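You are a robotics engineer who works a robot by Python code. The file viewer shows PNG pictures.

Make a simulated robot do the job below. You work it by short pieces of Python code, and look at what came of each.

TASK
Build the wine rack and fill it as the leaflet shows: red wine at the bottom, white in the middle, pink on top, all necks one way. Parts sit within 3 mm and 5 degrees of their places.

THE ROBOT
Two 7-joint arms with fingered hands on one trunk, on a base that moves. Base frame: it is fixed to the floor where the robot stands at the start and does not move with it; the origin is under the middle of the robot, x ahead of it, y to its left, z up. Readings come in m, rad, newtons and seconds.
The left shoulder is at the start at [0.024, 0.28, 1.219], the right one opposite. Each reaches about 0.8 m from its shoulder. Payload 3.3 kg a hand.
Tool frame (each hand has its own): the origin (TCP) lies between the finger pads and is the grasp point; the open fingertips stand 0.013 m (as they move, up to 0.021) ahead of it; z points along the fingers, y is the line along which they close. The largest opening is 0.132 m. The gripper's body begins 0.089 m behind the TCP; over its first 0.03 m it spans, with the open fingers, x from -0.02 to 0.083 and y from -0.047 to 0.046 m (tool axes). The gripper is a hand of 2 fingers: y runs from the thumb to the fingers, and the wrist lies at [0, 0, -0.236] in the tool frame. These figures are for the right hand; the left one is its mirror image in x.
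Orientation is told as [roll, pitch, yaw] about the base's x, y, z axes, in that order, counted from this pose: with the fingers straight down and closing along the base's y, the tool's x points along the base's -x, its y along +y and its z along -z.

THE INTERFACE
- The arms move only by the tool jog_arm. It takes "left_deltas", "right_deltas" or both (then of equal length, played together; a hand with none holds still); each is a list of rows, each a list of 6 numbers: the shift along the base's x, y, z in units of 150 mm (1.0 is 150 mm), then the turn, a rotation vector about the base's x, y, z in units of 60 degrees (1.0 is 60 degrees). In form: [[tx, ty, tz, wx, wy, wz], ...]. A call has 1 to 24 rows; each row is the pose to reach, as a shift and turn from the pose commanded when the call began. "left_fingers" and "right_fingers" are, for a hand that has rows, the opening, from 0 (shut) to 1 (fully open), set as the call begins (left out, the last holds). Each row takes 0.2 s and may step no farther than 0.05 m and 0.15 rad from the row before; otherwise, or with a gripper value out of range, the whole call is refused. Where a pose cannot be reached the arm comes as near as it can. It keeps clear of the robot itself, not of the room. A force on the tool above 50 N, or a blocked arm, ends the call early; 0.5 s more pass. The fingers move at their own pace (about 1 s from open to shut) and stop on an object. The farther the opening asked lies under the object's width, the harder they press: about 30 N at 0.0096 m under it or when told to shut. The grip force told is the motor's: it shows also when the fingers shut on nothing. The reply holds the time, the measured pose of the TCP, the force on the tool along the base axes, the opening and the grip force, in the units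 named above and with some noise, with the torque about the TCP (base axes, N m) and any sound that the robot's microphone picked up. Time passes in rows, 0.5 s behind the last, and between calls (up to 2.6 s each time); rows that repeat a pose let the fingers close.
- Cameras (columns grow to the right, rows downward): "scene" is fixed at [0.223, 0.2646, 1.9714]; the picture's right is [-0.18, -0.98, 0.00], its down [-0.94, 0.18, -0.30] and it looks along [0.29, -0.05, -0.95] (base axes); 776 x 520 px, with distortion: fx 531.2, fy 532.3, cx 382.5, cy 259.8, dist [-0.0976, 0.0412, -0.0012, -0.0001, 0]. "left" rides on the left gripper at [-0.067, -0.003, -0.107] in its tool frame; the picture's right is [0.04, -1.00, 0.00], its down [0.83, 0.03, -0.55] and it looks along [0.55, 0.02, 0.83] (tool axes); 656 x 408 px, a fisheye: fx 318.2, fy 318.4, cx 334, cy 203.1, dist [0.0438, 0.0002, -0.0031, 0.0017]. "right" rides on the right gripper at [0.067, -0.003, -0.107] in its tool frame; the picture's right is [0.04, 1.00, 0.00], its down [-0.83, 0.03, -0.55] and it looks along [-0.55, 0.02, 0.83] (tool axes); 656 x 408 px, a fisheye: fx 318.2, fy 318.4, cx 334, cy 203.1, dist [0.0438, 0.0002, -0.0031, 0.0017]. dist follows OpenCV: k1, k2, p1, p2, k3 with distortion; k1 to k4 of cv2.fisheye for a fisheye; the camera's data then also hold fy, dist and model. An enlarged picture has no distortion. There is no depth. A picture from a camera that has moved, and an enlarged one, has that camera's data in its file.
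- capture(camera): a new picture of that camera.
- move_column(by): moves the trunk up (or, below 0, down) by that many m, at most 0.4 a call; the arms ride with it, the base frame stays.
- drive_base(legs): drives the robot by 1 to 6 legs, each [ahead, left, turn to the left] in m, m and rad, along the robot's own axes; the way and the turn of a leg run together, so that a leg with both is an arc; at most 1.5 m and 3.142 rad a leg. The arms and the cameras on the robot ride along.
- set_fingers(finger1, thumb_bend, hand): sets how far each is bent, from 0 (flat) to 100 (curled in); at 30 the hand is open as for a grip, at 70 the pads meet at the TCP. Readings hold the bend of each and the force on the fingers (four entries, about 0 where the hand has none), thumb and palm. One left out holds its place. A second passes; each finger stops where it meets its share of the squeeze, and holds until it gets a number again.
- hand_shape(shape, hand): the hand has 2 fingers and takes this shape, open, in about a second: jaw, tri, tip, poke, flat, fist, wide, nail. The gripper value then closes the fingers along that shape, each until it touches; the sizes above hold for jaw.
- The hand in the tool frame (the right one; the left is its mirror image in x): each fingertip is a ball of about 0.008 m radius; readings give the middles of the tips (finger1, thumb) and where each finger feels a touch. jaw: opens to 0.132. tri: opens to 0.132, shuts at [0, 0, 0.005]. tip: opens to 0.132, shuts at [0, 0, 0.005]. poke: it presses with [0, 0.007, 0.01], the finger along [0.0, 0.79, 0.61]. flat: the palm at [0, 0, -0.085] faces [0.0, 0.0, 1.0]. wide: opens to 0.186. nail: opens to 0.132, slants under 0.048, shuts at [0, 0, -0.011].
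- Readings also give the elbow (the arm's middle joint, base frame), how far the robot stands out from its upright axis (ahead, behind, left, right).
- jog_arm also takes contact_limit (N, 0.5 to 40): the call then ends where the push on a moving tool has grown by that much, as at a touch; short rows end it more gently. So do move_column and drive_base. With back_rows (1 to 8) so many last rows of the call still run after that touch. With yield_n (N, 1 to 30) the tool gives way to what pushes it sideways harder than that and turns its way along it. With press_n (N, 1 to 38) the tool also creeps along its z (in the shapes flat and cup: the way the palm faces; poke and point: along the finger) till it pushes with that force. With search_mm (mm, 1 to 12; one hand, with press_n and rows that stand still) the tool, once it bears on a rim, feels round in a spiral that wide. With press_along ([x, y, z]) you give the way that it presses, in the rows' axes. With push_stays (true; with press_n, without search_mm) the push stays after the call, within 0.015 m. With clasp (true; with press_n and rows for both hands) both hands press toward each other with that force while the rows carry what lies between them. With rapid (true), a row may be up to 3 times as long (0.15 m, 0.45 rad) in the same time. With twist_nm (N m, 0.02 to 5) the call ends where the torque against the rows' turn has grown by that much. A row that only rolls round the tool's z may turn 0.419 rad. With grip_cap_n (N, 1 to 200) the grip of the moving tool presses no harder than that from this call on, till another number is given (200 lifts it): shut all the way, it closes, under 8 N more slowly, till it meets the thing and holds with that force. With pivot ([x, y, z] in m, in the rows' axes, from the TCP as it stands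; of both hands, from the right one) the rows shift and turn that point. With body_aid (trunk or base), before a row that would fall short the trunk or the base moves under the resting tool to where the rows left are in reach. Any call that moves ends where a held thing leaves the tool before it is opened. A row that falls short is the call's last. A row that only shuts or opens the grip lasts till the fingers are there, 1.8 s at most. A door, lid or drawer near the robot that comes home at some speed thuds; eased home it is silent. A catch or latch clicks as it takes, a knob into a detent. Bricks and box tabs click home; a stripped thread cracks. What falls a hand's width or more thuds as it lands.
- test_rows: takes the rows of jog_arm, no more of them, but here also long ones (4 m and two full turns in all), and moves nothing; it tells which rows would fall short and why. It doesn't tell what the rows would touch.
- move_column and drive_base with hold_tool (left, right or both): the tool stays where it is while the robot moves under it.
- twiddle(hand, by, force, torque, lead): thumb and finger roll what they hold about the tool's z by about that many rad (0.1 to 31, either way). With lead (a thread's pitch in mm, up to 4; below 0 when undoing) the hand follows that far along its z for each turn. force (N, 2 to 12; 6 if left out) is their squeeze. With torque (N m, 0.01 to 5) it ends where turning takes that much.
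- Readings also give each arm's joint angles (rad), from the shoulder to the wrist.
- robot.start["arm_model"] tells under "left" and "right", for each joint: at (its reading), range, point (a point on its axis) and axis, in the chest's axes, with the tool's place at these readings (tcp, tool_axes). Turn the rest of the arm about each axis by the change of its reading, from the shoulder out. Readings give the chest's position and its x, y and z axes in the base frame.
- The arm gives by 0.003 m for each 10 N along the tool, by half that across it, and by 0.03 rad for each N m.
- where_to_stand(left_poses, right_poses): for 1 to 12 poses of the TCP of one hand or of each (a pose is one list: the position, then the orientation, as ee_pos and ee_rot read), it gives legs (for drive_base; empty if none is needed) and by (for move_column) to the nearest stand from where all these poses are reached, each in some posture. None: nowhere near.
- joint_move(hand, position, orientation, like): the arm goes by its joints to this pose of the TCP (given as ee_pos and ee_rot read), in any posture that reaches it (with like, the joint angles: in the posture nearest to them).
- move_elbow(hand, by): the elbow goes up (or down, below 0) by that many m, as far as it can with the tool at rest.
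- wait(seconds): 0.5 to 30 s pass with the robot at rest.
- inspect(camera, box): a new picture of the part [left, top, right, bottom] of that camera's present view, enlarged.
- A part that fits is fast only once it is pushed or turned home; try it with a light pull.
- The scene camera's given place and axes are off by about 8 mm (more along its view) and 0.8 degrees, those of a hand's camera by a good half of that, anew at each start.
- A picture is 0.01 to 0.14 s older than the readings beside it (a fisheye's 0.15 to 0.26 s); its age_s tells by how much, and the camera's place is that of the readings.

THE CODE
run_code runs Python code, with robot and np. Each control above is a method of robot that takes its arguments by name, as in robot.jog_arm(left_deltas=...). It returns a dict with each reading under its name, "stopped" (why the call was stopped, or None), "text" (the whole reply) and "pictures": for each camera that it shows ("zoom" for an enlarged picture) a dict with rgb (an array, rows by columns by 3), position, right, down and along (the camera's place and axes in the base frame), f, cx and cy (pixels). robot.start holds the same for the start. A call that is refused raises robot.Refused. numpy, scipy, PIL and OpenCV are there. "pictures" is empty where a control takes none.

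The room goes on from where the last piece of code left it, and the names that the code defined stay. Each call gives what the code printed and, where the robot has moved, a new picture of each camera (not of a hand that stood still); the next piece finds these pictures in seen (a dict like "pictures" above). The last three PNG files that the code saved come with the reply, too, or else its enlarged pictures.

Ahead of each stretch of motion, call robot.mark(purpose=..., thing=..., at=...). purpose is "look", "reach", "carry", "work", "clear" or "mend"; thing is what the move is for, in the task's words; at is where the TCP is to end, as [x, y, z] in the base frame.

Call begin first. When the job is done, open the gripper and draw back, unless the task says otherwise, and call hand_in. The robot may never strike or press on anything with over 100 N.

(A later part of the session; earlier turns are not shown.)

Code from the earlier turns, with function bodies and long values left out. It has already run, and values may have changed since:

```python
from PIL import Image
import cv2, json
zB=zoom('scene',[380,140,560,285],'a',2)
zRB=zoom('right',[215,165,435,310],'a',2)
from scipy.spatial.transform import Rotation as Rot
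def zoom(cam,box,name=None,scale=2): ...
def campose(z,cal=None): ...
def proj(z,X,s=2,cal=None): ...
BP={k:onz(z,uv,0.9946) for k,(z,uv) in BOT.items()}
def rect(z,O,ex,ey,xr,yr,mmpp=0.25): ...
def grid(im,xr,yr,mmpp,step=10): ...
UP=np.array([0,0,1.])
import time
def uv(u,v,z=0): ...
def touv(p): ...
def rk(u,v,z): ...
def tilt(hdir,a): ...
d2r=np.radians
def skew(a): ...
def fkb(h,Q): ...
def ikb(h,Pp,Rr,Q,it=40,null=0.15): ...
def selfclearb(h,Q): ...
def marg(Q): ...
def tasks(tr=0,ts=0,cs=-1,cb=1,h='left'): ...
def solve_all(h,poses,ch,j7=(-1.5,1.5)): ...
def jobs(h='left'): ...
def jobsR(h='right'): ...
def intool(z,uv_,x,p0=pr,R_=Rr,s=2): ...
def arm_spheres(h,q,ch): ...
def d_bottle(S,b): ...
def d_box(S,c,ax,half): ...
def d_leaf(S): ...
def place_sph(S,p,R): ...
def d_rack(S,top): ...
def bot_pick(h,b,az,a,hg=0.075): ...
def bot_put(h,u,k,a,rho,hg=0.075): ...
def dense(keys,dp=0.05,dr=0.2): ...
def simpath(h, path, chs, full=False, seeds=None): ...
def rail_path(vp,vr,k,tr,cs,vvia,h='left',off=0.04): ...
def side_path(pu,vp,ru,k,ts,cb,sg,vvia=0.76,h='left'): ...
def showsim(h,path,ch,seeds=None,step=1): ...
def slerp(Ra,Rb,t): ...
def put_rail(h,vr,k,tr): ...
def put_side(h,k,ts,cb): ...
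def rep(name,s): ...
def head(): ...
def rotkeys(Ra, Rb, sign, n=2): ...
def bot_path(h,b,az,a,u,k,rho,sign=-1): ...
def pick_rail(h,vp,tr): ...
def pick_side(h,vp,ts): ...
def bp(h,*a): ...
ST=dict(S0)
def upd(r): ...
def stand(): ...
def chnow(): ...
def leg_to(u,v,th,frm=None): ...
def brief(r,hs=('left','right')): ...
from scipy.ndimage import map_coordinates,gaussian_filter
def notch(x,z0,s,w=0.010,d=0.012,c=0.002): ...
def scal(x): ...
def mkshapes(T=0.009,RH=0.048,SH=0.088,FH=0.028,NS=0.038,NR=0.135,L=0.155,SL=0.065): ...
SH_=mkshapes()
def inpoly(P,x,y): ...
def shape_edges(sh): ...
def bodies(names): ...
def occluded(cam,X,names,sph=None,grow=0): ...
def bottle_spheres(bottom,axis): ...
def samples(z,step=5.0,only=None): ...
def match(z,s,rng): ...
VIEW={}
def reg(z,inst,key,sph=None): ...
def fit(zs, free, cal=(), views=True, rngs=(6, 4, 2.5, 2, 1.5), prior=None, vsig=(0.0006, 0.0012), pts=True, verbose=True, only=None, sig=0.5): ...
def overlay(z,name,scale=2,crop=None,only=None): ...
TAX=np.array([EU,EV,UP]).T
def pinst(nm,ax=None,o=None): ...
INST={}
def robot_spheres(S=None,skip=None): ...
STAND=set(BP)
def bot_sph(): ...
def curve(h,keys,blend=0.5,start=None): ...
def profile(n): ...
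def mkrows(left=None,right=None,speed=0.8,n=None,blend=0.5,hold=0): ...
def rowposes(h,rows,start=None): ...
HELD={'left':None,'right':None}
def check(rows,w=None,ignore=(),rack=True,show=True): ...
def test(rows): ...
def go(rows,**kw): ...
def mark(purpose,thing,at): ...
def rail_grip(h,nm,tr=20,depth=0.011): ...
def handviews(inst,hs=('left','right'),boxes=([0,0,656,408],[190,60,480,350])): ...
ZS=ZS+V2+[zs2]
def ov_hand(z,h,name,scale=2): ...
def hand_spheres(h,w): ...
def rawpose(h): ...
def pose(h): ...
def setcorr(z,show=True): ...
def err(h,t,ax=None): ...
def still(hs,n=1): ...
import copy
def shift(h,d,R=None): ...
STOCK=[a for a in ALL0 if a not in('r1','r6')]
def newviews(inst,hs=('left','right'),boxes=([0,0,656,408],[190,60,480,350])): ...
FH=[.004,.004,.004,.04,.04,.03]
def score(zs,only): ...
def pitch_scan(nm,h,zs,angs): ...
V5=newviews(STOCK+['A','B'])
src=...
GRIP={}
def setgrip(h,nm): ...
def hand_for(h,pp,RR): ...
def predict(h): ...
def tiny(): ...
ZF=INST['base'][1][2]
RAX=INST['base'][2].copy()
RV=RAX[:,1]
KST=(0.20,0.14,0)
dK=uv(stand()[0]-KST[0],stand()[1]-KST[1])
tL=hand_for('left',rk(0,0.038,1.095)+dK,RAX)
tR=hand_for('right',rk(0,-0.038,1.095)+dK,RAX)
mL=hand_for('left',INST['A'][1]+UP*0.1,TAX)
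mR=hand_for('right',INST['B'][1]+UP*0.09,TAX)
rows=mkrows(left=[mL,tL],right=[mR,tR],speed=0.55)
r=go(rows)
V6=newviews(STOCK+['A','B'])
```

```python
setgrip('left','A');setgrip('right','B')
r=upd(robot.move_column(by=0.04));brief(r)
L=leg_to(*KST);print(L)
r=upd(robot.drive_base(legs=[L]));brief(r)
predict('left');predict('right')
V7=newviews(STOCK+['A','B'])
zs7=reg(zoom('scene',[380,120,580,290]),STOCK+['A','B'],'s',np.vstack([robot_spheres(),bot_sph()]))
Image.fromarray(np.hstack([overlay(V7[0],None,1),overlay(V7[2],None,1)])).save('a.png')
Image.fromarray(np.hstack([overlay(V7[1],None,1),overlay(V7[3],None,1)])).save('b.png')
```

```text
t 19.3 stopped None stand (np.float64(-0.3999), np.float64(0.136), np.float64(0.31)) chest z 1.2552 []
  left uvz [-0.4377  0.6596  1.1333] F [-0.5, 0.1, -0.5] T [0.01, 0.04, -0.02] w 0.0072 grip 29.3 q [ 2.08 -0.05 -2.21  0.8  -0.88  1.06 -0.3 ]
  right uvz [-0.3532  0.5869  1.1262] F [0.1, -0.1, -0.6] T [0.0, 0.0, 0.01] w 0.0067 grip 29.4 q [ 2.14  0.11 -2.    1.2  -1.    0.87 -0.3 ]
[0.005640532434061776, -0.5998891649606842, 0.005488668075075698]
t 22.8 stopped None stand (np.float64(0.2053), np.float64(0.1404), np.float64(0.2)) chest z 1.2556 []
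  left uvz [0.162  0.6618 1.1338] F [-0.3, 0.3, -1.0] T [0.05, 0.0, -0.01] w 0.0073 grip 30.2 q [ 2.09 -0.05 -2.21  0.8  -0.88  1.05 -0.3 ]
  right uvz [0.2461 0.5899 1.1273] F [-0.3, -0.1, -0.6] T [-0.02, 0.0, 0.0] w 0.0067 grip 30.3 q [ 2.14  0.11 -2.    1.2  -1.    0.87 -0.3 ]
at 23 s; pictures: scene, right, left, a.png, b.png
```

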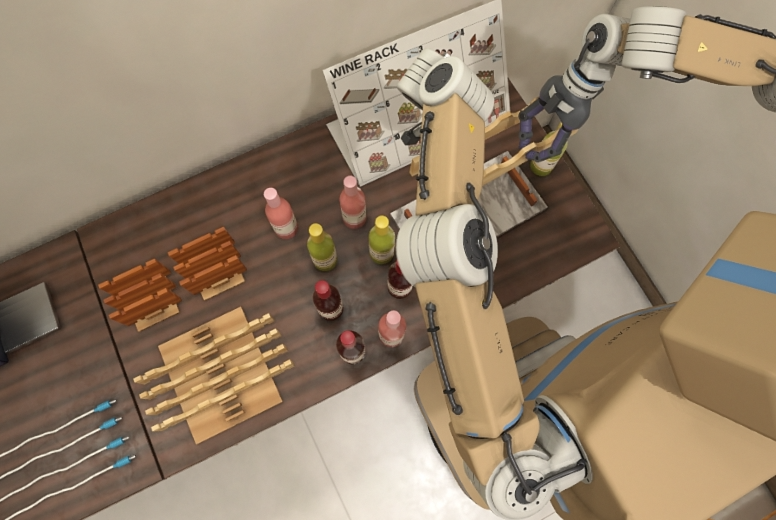

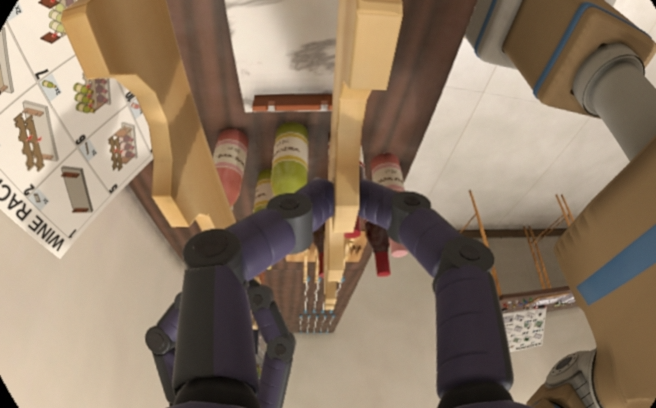

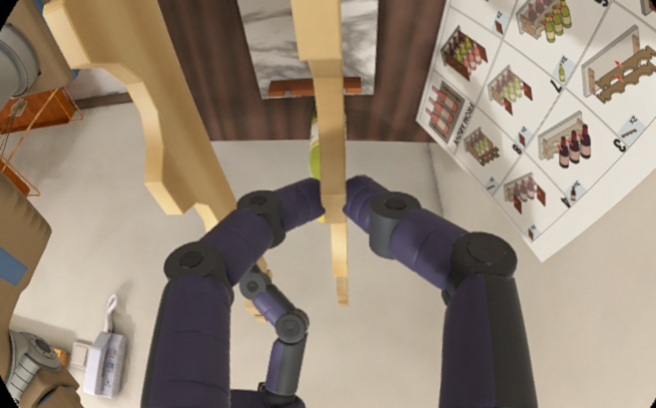

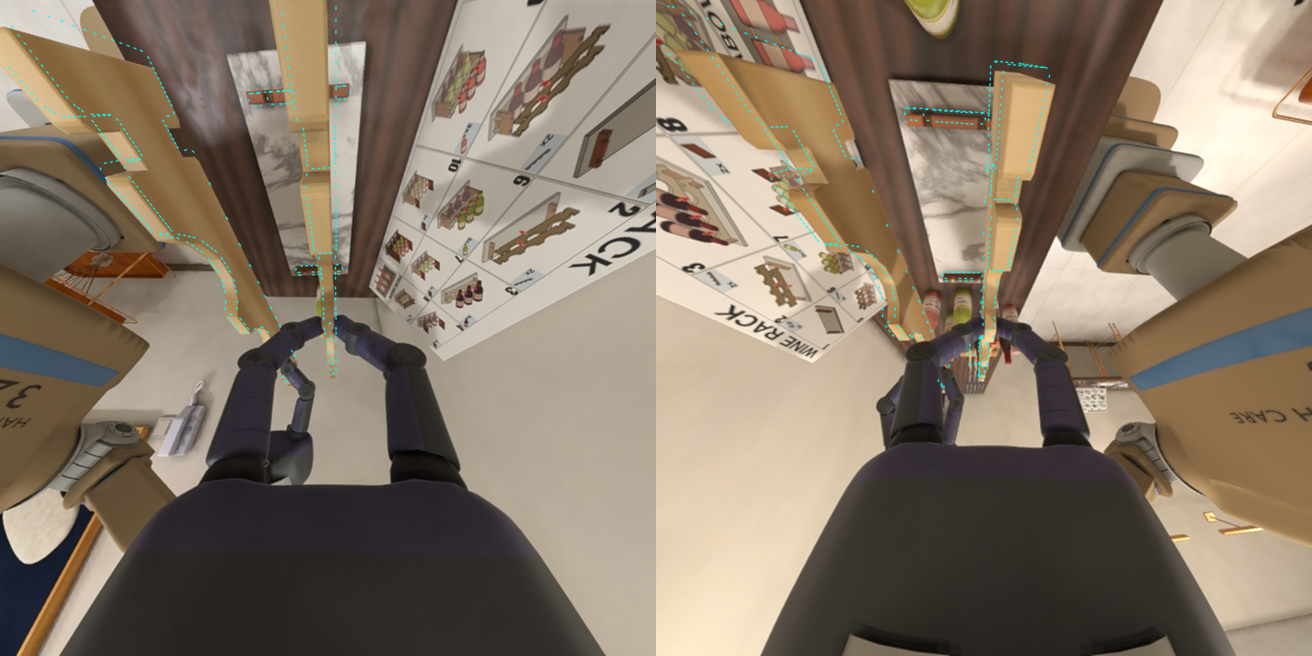

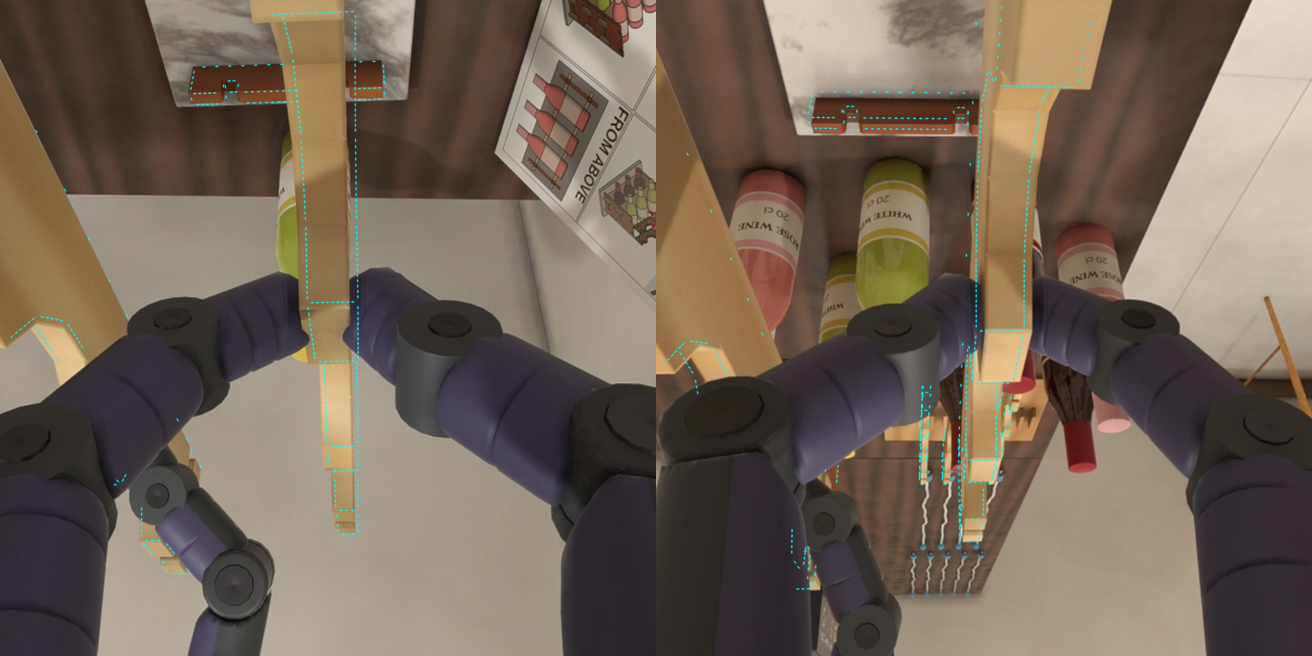

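```python
src=r'''
def measure(static,hs=('left','right'),scan=True,extra=(),vs=(0.003,0.004),boxes=([0,0,656,408],[190,60,480,350]),rngs=(9,6,4,3),show=True):
    held=[GRIP[h][0] for h in ('left','right') if HELD[h] is not None]
    for h in ('left','right'):
        if HELD[h] is not None: predict(h)
    V=newviews(list(static)+held,hs,boxes)
    fit(V,{},views=True,vsig=vs,rngs=rngs,only=list(static),verbose=False);nb=len(boxes)
    for i,h in enumerate(hs): setcorr(V[nb*i],False)
    for i,h in enumerate(hs):
        if HELD[h] is not None:
            predict(h)
            if scan: pitch_scan(GRIP[h][0],h,V[nb*i:nb*i+nb],np.arange(-4,4.1,0.5))
    sd=fit(V+list(extra),{a:FH for a in held},views=True,vsig=vs,rngs=(10,7,5,4,3,2,2))
    for i,h in enumerate(hs):
        setcorr(V[nb*i],show)
        if HELD[h] is not None: setgrip(h,GRIP[h][0])
    for a in held: pinst(a,RAX,rk(0,0,ZF))
    return V
def pitch_scan(nm,h,zs,angs):
    k,p0,R0_=copy.deepcopy(INST[nm]);p,R=pose(h);c=p+0.004*R[:,2];out=[]
    for a in angs:
        Q=Rot.from_rotvec(R0_[:,1]*d2r(a)).as_matrix();INST[nm]=[k,c+Q@(p0-c),Q@R0_];out.append(score(zs,[nm]))
    a=angs[int(np.argmax(out))];Q=Rot.from_rotvec(R0_[:,1]*d2r(a)).as_matrix();INST[nm]=[k,c+Q@(p0-c),Q@R0_];print('scan',nm,a,round(max(out),2))
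def ov2(V,name='a',idx=(0,2)): Image.fromarray(np.hstack([overlay(V[i],None,1) for i in idx])).save(name+'.png')
'''
open('lib5.py','w').write(src);exec(src)
V7=measure(['base'],scan=False)
ov2(V7,'a');ov2(V7,'b',(1,3))
```

```text
[('l', 271, 389, 0.34), ('l', 344, 404, 0.23), ('r', 242, 400, 0.66), ('r', 258, 396, 0.7)]
corr left [1.2 1.9 0.1] [ 0.08  0.13 -0.12]
corr right [-1.5  1.4 -5.6] [ 0.13 -0.17 -0.24]
A [  3.7  36.5 288. ] rot deg [-0.15  2.74  0.18]
B [ -3.1 -36.  281. ] rot deg [-1.81 -4.54 -0.35]
at 23 s; pictures: a.png, b.png
```

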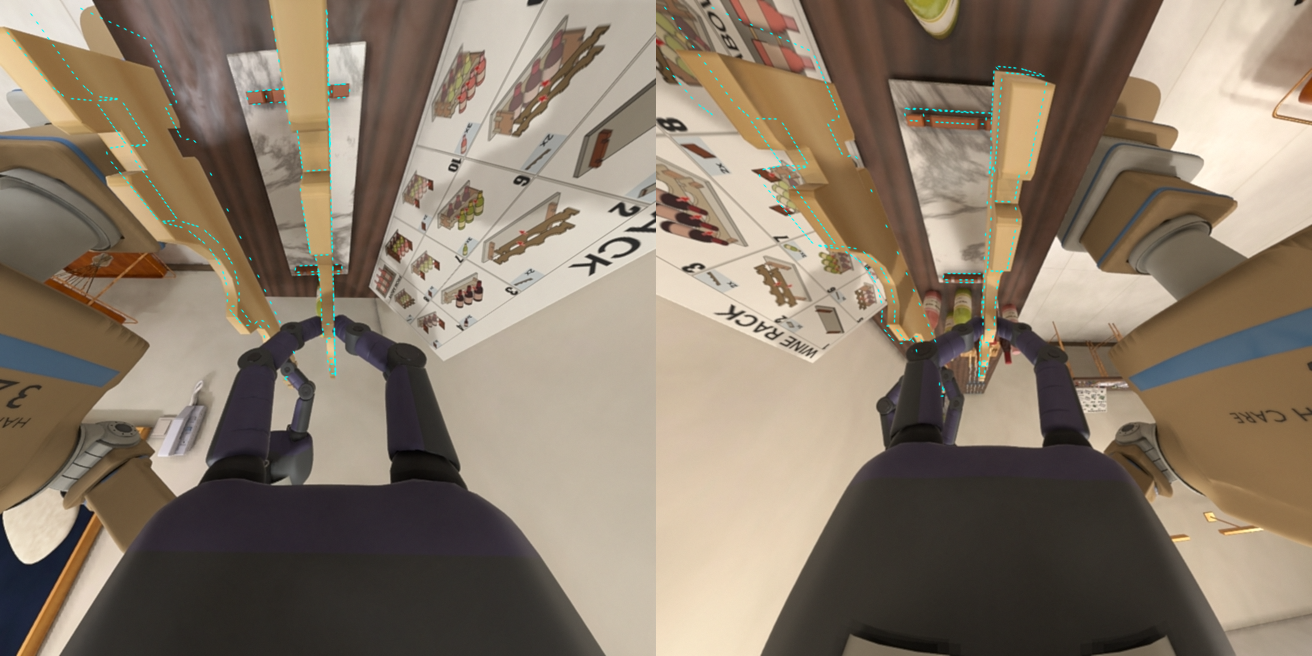

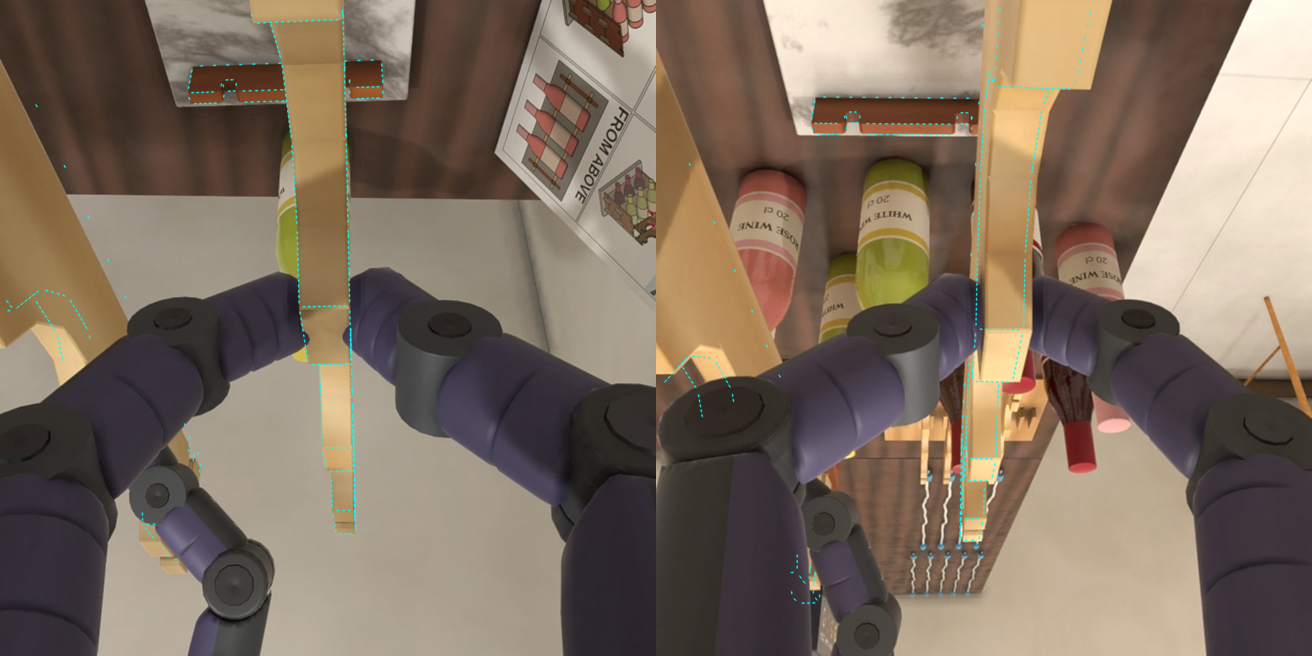

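```python
src=r'''
NB=12
def edgemaps(z):
    if 'dt' in z: return z['dt']
    f=gaussian_filter(np.sqrt(z['rgb'].astype(np.float32)/255)*255,(0.9,0.9,0))
    gx=cv2.Sobel(f,cv2.CV_32F,1,0)/8;gy=cv2.Sobel(f,cv2.CV_32F,0,1)/8
    a=(gx*gx).sum(2);b=(gx*gy).sum(2);c=(gy*gy).sum(2);th=0.5*np.arctan2(2*b,a-c);m=np.sqrt(0.5*(a+c+np.sqrt((a-c)**2+4*b*b)))
    Y,X=np.mgrid[:m.shape[0],:m.shape[1]].astype(np.float32);cs,sn=np.cos(th).astype(np.float32),np.sin(th).astype(np.float32)
    e=(m>2.5)&(m>=cv2.remap(m,X+cs,Y+sn,cv2.INTER_LINEAR))&(m>=cv2.remap(m,X-cs,Y-sn,cv2.INTER_LINEAR))
    D=[]
    for k in range(NB):
        d=np.abs((th-k*np.pi/NB+np.pi/2)%np.pi-np.pi/2)
        D.append(np.minimum(cv2.distanceTransform((~(e&(d<0.24))).astype(np.uint8),cv2.DIST_L2,3),60)*4)
    z['dt']=np.array(D).astype(np.uint8);return z['dt']
def cem(zs,only,c,ax,sg,it=14,N=500,seed=0):
    # rigid motion (about c, in the axes ax) of the instances 'only' that best meets the edges
    S=[]
    for z in zs:
        s=samples(z,step=7,only=only)
        if s is not None:
            k=np.round((np.arctan2(s['T'][:,0],-s['T'][:,1])%np.pi)/(np.pi/NB)).astype(int)%NB
            w=np.where(np.abs(s['T'][:,0])>0.7,2.0,1.0);S.append((z,s['X'],k,edgemaps(z),campose(z),w))
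    if not S: return np.zeros(3),np.eye(3),0
    rs=np.random.RandomState(seed);sg=np.array(sg);mu=np.zeros(6);Cv=np.diag(sg**2)
    for i in range(it):
        x=rs.multivariate_normal(mu,Cv,N*(3 if i<2 else 1));x[0]=mu;Rm=Rot.from_rotvec(x[:,3:]@ax.T).as_matrix();t=x[:,:3]@ax.T;sig=max(1.3,7*0.8**i);sc=np.zeros(len(x));n=0
        for z,X,k,D,(cam,Rc),w in S:
            Y=((X-c)@Rm.transpose(0,2,1)+(c-cam)+t[:,None])@Rc;zz=np.maximum(Y[...,2],1e-3)
            u=np.clip(np.round(Y[...,0]/zz*z['f']+z['cx']),0,D.shape[2]-1).astype(int);v=np.clip(np.round(Y[...,1]/zz*z['f']+z['cy']),0,D.shape[1]-1).astype(int)
            sc+=(w/(1+(D[k[None],v,u]/4/sig)**2)).sum(1);n+=w.sum()
        sc=sc/n-0.002*((x/sg)**2).sum(1);o=np.argsort(-sc)[:30];d=x[o]-mu;Cv=0.7*(d.T@d/len(o))+0.3*Cv;mu=x[o].mean(0)
    return ax@mu[:3],Rot.from_rotvec(ax@mu[3:]).as_matrix(),sc[o[0]]
def cem_part(zs,nm,c,sg,tries=2):
    k,p,R=INST[nm];t,Q,sc=max([cem(zs,[nm],c,R,sg,seed=i) for i in range(tries)],key=lambda a:a[2]);INST[nm]=[k,c+t+Q@(p-c),Q@R];return round(float(sc),2)
def cem_view(zs,static,sg=(.003,.003,.001,.0015,.0015,.004)):
    cam,_=campose(zs[0]);t,Q,sc=cem(zs,static,cam,np.eye(3),sg);VIEW[zs[0]['key']]+=np.r_[-t,-Rot.from_matrix(Q).as_rotvec()];return round(float(sc),2)
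VSG=np.array([.003,.003,.001,.0015,.0015,.004])
def measure(static,hs=('left','right'),extra=(),boxes=([0,0,656,408],[190,60,480,350]),show=True,sg=(.002,.001,.002,.04,.05,.012),V=None):
    held=[GRIP[h][0] for h in ('left','right') if HELD[h] is not None];nb=len(boxes)
    for h in ('left','right'):
        if HELD[h] is not None: predict(h)
    V=V or newviews(list(static)+held,hs,boxes);sc=[]
    for i,h in enumerate(hs):
        Vi=V[nb*i:nb*i+nb]
        if HELD[h] is not None: sc.append(cem_part(Vi,GRIP[h][0],pose(h)[0],sg));setgrip(h,GRIP[h][0])
        sc.append(cem_view(Vi,list(static)));setcorr(Vi[0],False)
        if HELD[h] is not None: predict(h)
    sd=fit(V+list(extra),{a:FH for a in held},views=True,vsig=VSG,rngs=(6,4,3,2,2),verbose=show)
    for i,h in enumerate(hs):
        setcorr(V[nb*i],show)
        if HELD[h] is not None: setgrip(h,GRIP[h][0])
    if show: print('scores',sc)
    for a in held: pinst(a,RAX,rk(0,0,ZF))
    return V
'''
open('lib6.py','w').write(src);exec(src)
s1=open('lib1.py').read();i0=s1.index('def fit(');i1=s1.index('def overlay(')
fs=s1[i0:i1].replace("[vsig[0]]*3+[vsig[1]]*3","(vsig if len(vsig)==6 else [vsig[0]]*3+[vsig[1]]*3)");exec(fs)
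for z in V7: VIEW[z['key']][:]=0
setcorr(V7[0]);setcorr(V7[2])
t0=time.time();V7=measure(['base'],V=V7,sg=(.004,.002,.004,.04,.05,.02));print(time.time()-t0)
ov2(V7,'a');ov2(V7,'b',(1,3))
```

```text
corr left [ 0. -0.  0.] [0. 0. 0.]
corr right [0. 0. 0.] [0. 0. 0.]
[('l', 380, 384, 0.37), ('l', 383, 403, 0.28), ('r', 391, 392, 0.39), ('r', 390, 403, 0.45)]
corr left [ 0.6  2.3 -0.1] [-0.05  0.03 -0.08]
corr right [4.6 1.5 0.3] [ 0.1  -0.    0.04]
scores [0.81, 0.88, 0.8, 0.87]
A [  3.3  37.  287.7] rot deg [-0.36  2.57  0.22]
B [  2.5 -38.3 286.7] rot deg [ 0.59 -4.23 -0.26]
4.388307332992554
at 23 s; pictures: a.png, b.png
```

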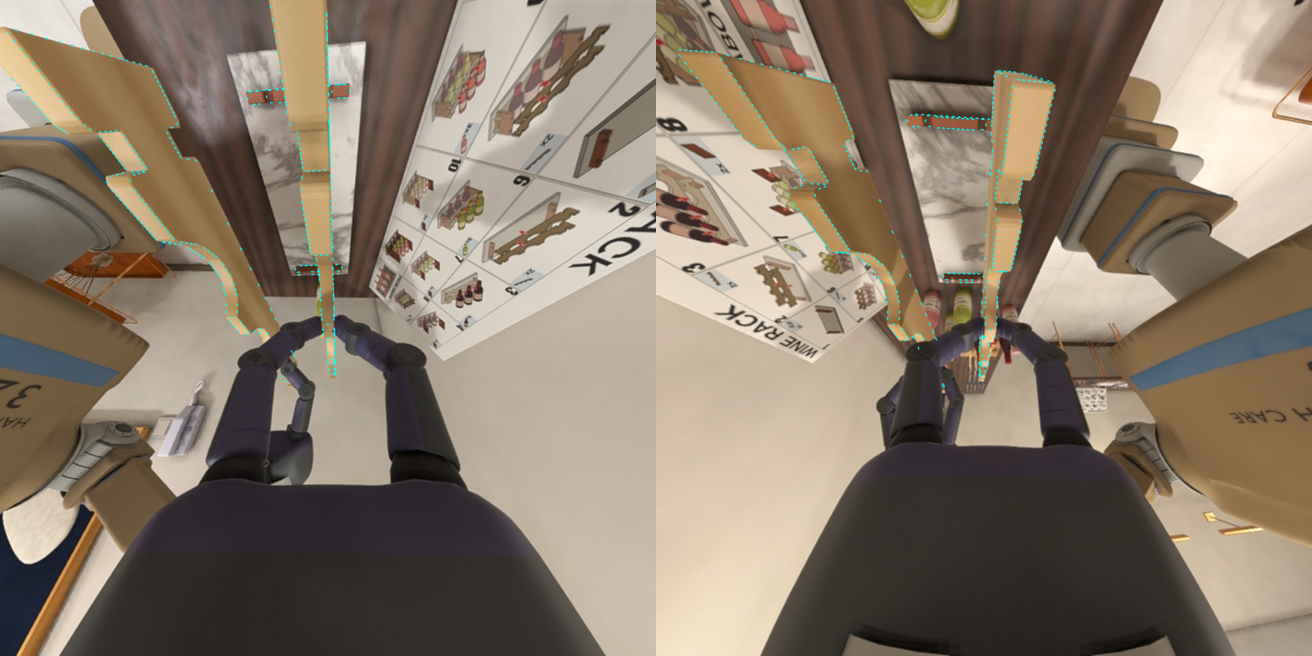

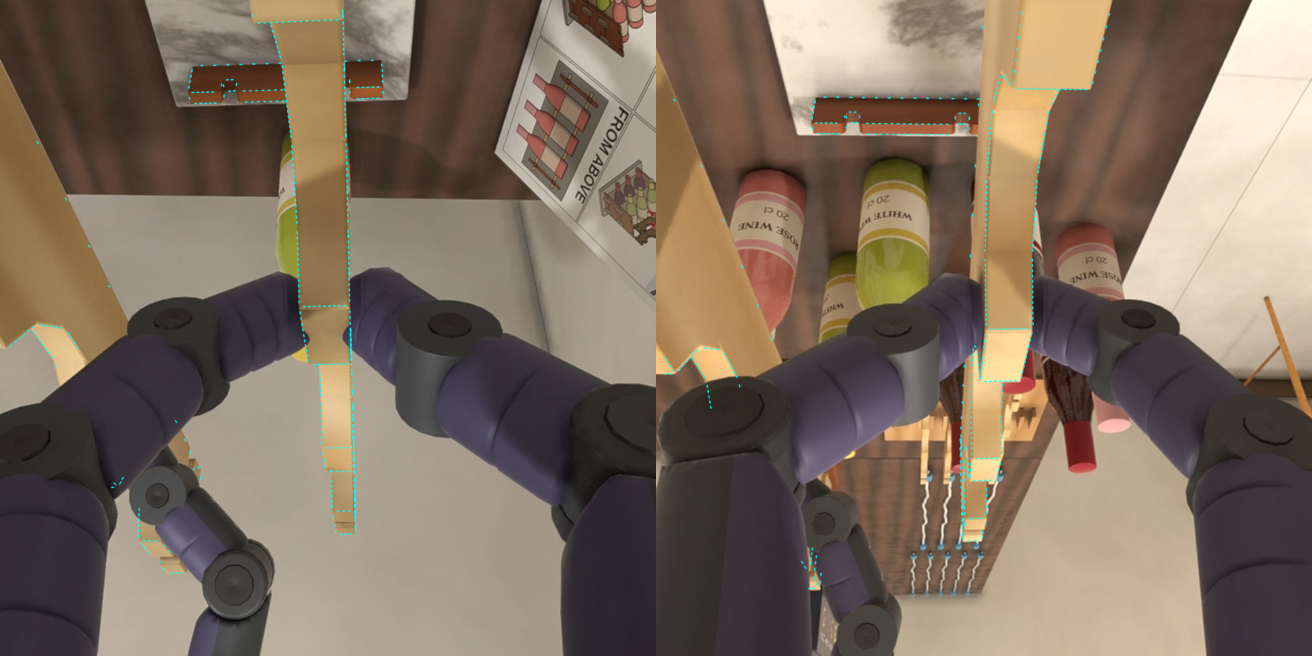

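```python
def slot_rail(v,k,up=0): return rk(0,v,ZF+0.024+0.088*k+up),RAX
tL=hand_for('left',*slot_rail(0.038,0,0.044));tR=hand_for('right',*slot_rail(-0.038,0,0.044))
rows=mkrows(left=[tL],right=[tR],speed=0.5)
check(rows);test(rows)
r=go(rows)
V=measure(['base'])
ov2(V,'a');ov2(V,'b',(1,3))
```

```text
left 12 rows {'bottle': (0.038, 11), 'leaf': (0.137, 11), 'rack': (0.052, 11), 'heldrack': (0.018, 11), 'other': (0.028, 11), 'marg': (0.308, 0)} qend [ 1.59  0.01 -2.17  0.76 -0.66  0.69 -0.42]
right 12 rows {'bottle': (0.046, 11), 'leaf': (0.197, 11), 'rack': (0.046, 11), 'heldrack': (0.018, 11), 'other': (0.028, 11), 'marg': (0.483, 11)} qend [ 1.63  0.13 -2.08  1.15 -0.71  0.53 -0.42]
test: every row is in reach
left fingertips at the last pose, as now bent (base frame): [[0.671, 0.027, 0.909], [0.688, 0.033, 0.909]]
right fingertips at the last pose, as now bent (base frame): [[0.625, -0.072, 0.903], [0.642, -0.066, 0.903]]
t 26.2 stopped None stand (np.float64(0.2049), np.float64(0.1404), np.float64(0.2)) chest z 1.2556 []
  left uvz [0.1605 0.6635 0.9128] F [-0.4, 0.4, -0.3] T [0.05, 0.0, -0.02] w 0.0073 grip 30.1 q [ 1.61  0.03 -2.15  0.83 -0.66  0.65 -0.39]
  right uvz [0.2492 0.5906 0.9065] F [0.7, -0.1, -1.0] T [-0.01, 0.0, -0.02] w 0.0067 grip 30.0 q [ 1.64  0.15 -2.06  1.19 -0.73  0.5  -0.42]
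  >> ["left joints allow a turn about the tool's z of: [2.967, -3.84]", "right joints allow a turn about the tool's z of: [4.014, -2.967]"]
[('l', 402, 409, 0.29), ('l', 345, 358, 0.32), ('r', 390, 396, 0.33), ('r', 335, 349, 0.37)]
corr left [-0.5  1.5 -1.2] [-0.09 -0.   -0.17]
corr right [ 1.7  0.6 -1.9] [0.08 0.01 0.01]
scores [0.82, 0.83, 0.8, 0.87]
A [-1.2 38.3 65.6] rot deg [-0.23  2.14 -0.15]
B [ -1.5 -38.2  66. ] rot deg [-0.01 -1.76 -0.02]
at 26 s; pictures: scene, right, left, a.png, b.png
```

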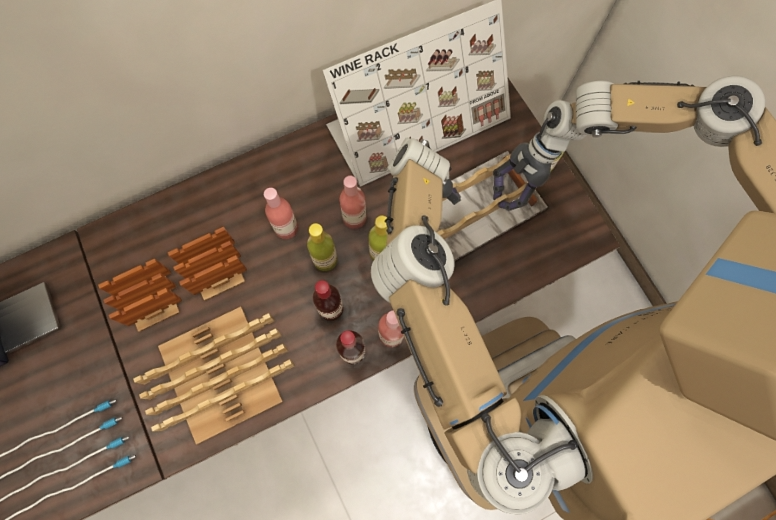

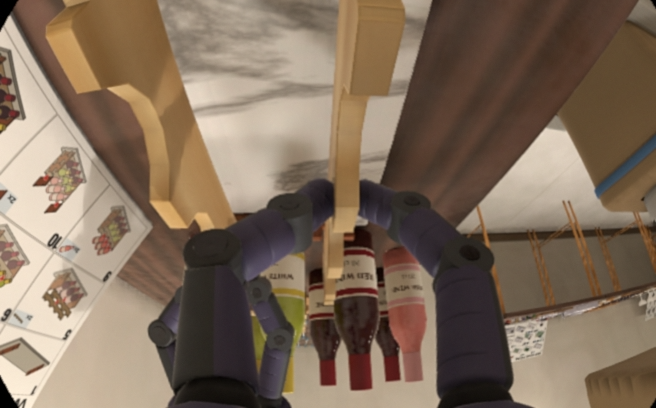

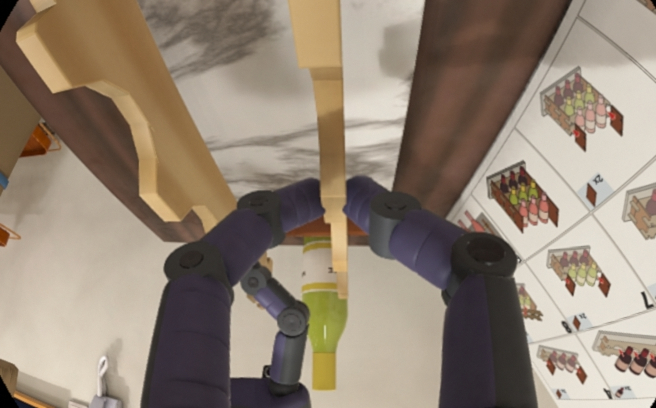

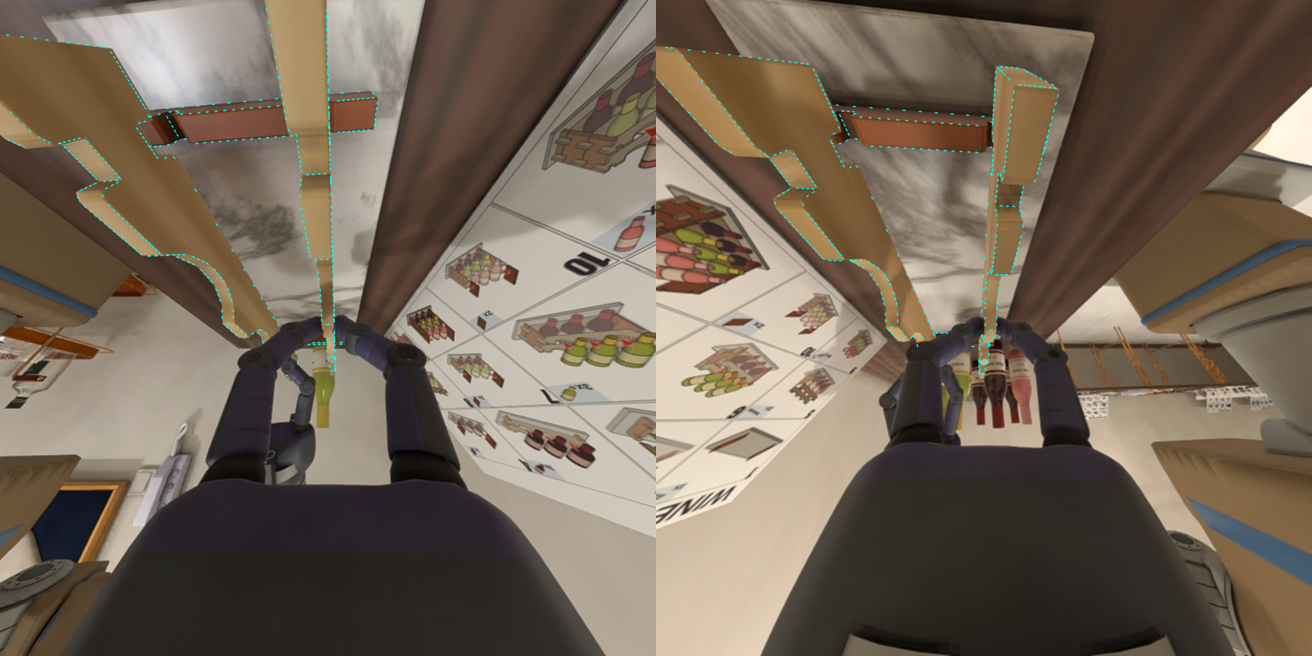

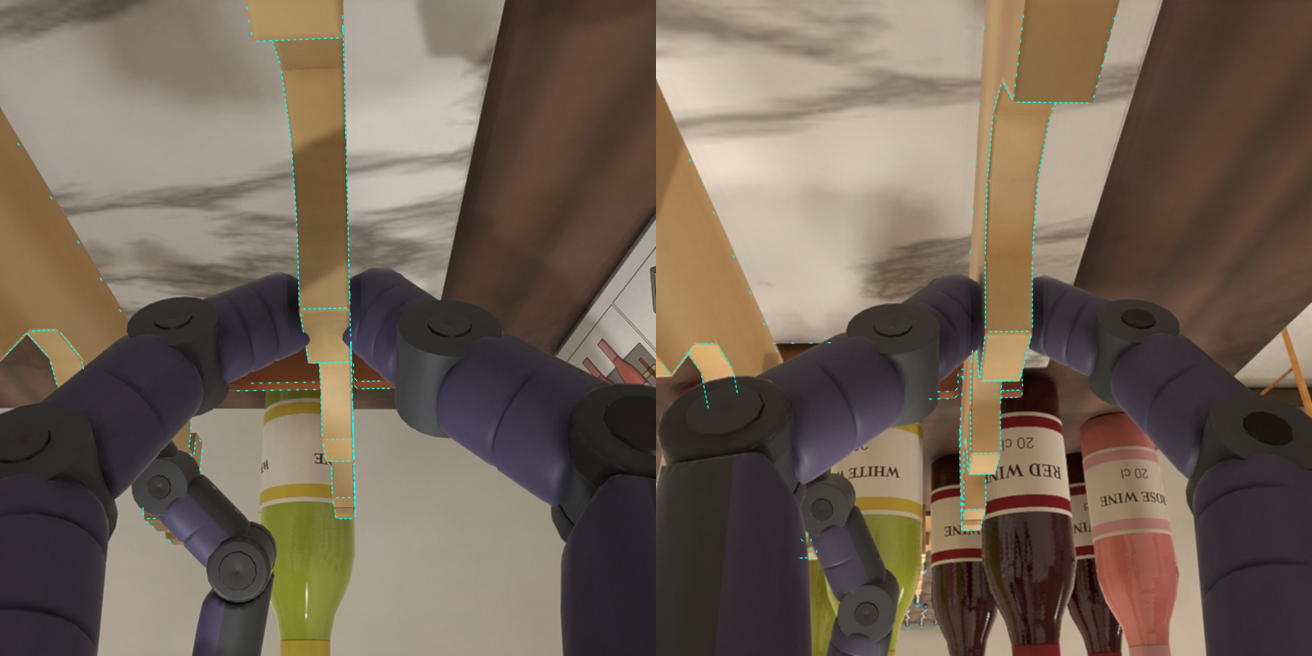

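```python
mark('work','first two rails',hand_for('left',*slot_rail(0.038,0))[0])
kL=[hand_for('left',*slot_rail(0.038,0,u))+(0.3,) for u in (0.032,0.0)];kR=[hand_for('right',*slot_rail(-0.038,0,u))+(0.3,) for u in (0.032,0.0)]
rows=mkrows(left=kL,right=kR,n=10)
tr=check(rows)
S=tr['left'][-1][0];print({b:round(d_bottle(S,BP[b]),3) for b in STAND})
```

```text
left 10 rows {'bottle': (0.024, 9), 'leaf': (0.121, 9), 'rack': (0.01, 9), 'heldrack': (-0.006, 5), 'other': (0.028, 4), 'marg': (0.188, 9)} qend [ 1.47 -0.02 -2.17  0.64 -0.59  0.7  -0.47]
right 10 rows {'bottle': (0.032, 9), 'leaf': (0.175, 9), 'rack': (0.002, 9), 'heldrack': (-0.006, 5), 'other': (0.028, 4), 'marg': (0.493, 7)} qend [ 1.51  0.12 -2.07  1.05 -0.68  0.5  -0.51]
{'redN': np.float64(0.181), 'whR': np.float64(0.024), 'pinkR': np.float64(0.065), 'pinkL': np.float64(0.205), 'redR': np.float64(0.086), 'whL': np.float64(0.131), 'whFar': np.float64(0.23), 'redM': np.float64(0.179), 'pinkN': np.float64(0.141)}
at 26 s; pictures: none, as the robot has not moved
```

```python
r=go(rows,contact_limit=8)
V=measure(['base'])
ov2(V,'a')
```

```text
t 28.7 stopped None stand (np.float64(0.2049), np.float64(0.1404), np.float64(0.2)) chest z 1.2556 []
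  left uvz [0.1594 0.6626 0.8692] F [-1.3, 0.6, 1.0] T [0.01, 0.06, 0.01] w 0.0073 grip 30.0 q [ 1.5   0.01 -2.17  0.73 -0.58  0.64 -0.44]
  right uvz [0.248  0.5894 0.8623] F [-0.4, 0.1, 2.1] T [-0.04, -0.02, 0.04] w 0.0068 grip 30.5 q [ 1.52  0.14 -2.09  1.09 -0.66  0.5  -0.48]
  >> ["left joints allow a turn about the tool's z of: [2.967, -3.84]", "right joints allow a turn about the tool's z of: [4.538, -2.793]"]
[('l', 355, 369, 0.31), ('l', 301, 320, 0.26), ('r', 413, 417, 0.31), ('r', 353, 364, 0.36)]
corr left [-0.1  3.3  0.7] [-0.11 -0.06 -0.13]
corr right [0.8 1.2 0.9] [0.12 0.01 0.09]
scores [0.82, 0.88, 0.83, 0.87]
A [ 0.4 38.7 26.6] rot deg [-0.56  0.27 -0.08]
B [ -0.2 -38.   26.3] rot deg [-0.34  0.05 -0.03]
at 29 s; pictures: scene, right, left, a.png
```

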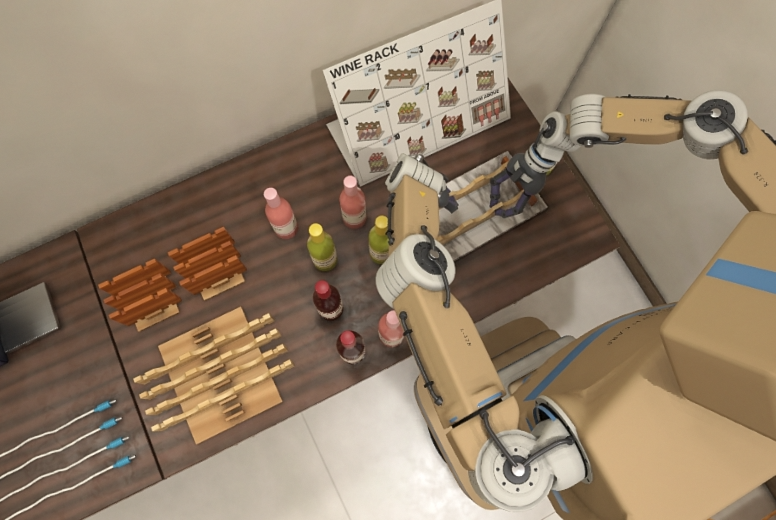

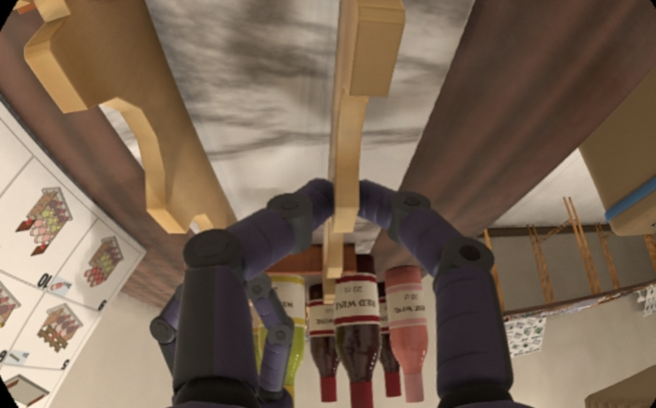

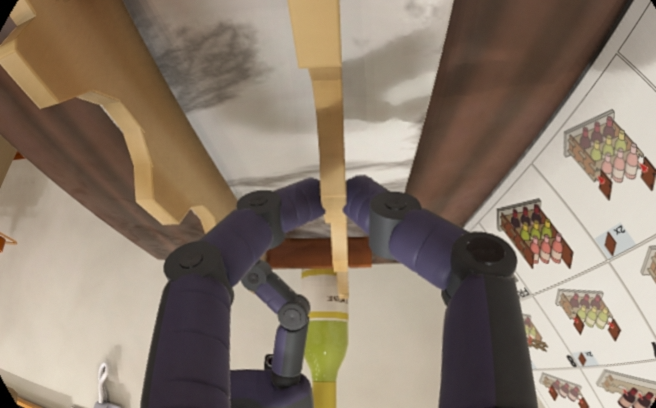

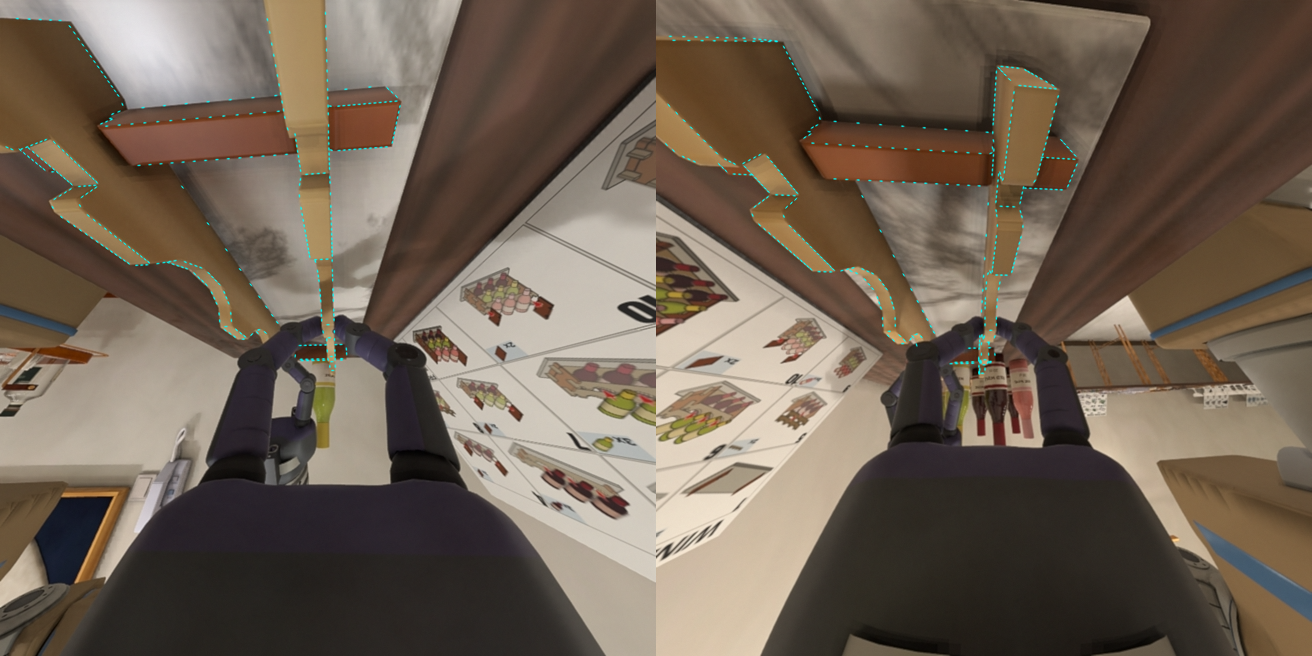

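```python
rows=mkrows(left=shift('left',-UP*0.005),right=shift('right',-UP*0.0045),n=4)
r=go(rows,contact_limit=12)
V=measure(['base']);tiny()
```

```text
t 29.7 stopped None stand (np.float64(0.2049), np.float64(0.1404), np.float64(0.2)) chest z 1.2555 []
  left uvz [0.1615 0.663  0.8689] F [-1.1, 0.7, 9.7] T [0.02, -0.01, 0.04] w 0.0073 grip 30.5 q [ 1.49  0.   -2.17  0.71 -0.57  0.65 -0.44]
  right uvz [0.247  0.5903 0.8646] F [-1.7, -0.8, 9.9] T [-0.04, -0.01, -0.01] w 0.0065 grip 29.7 q [ 1.52  0.13 -2.09  1.07 -0.65  0.51 -0.49]
  >> ["left joints allow a turn about the tool's z of: [2.967, -3.84]", "right joints allow a turn about the tool's z of: [4.363, -2.793]"]
[('l', 365, 374, 0.29), ('l', 298, 321, 0.29), ('r', 408, 412, 0.35), ('r', 352, 364, 0.37)]
corr left [-1.6  2.4  1.6] [-0.12  0.05 -0.14]
corr right [ 1.4  1.9 -0.9] [ 0.04 -0.1   0.07]
scores [0.8, 0.85, 0.81, 0.86]
A [ 0.2 38.5 25.8] rot deg [-0.31 -0.1  -0.07]
B [ -0.1 -37.8  25.7] rot deg [-0.4   0.09 -0.01]
at 30 s; pictures: scene, tiny.png
```

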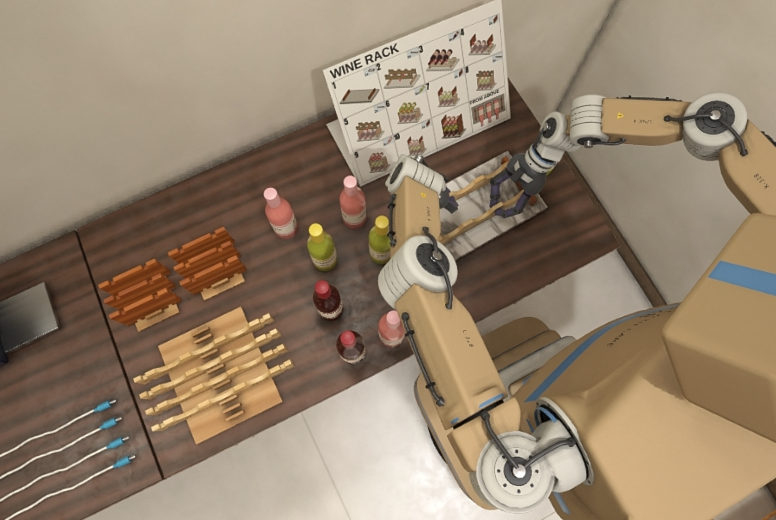

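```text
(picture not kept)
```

```python
def edge_offsets(zs,shape,names=None):
    E=shape_edges(shape);acc={}
    for z in zs:
        s=samples(z,step=3,only=names)
        if s is None: continue
        N,d,ok,w=match(z,s,5)
        dz=((proj(z,s['X']+UP*0.001,1)-s['U'])*N).sum(1)
        for e in np.unique(s['e'][s['sh']==shape]):
            k=(s['e']==e)&(s['sh']==shape)&ok&(np.abs(dz)>0.5)
            if k.any() and abs(E[e,0,2]-E[e,1,2])<1e-6: acc.setdefault(round(E[e,0,2]*1000,1),[]).extend(d[k]/dz[k])
    print(shape,{k:(round(float(np.median(v)),2),len(v)) for k,v in sorted(acc.items())})
edge_offsets(ZS,'rail');edge_offsets(ZS,'side');edge_offsets(ZS+V7,'foot')
xr=(-0.07,0.07);yr=(-0.035,0.01)
Image.fromarray(np.vstack([grid(rect(z,rk(u,0,ZF),RV,UP,xr,yr,0.1),xr,yr,0.1,5) for z,u in ((zB,0.1305),(zRB,0.1305))])).save('a.png')
zq=zoom('scene',[480,140,560,220]);reg(zq,['base','A','B'],'s',robot_spheres());overlay(zq,'b')
```

```text
rail {np.float64(-48.0): (-1.49, 234), np.float64(-36.0): (-1.57, 88), np.float64(-20.0): (-0.03, 713), np.float64(-12.0): (0.05, 304), np.float64(0.0): (0.06, 2656)}
side {np.float64(-88.0): (0.21, 545), np.float64(-76.0): (0.02, 87), np.float64(-12.0): (-0.14, 506), np.float64(0.0): (-0.01, 2004)}
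foot {np.float64(-28.0): (0.3, 75), np.float64(-12.0): (-0.35, 40), np.float64(0.0): (-0.07, 280)}
at 30 s; pictures: a.png, b.png
```

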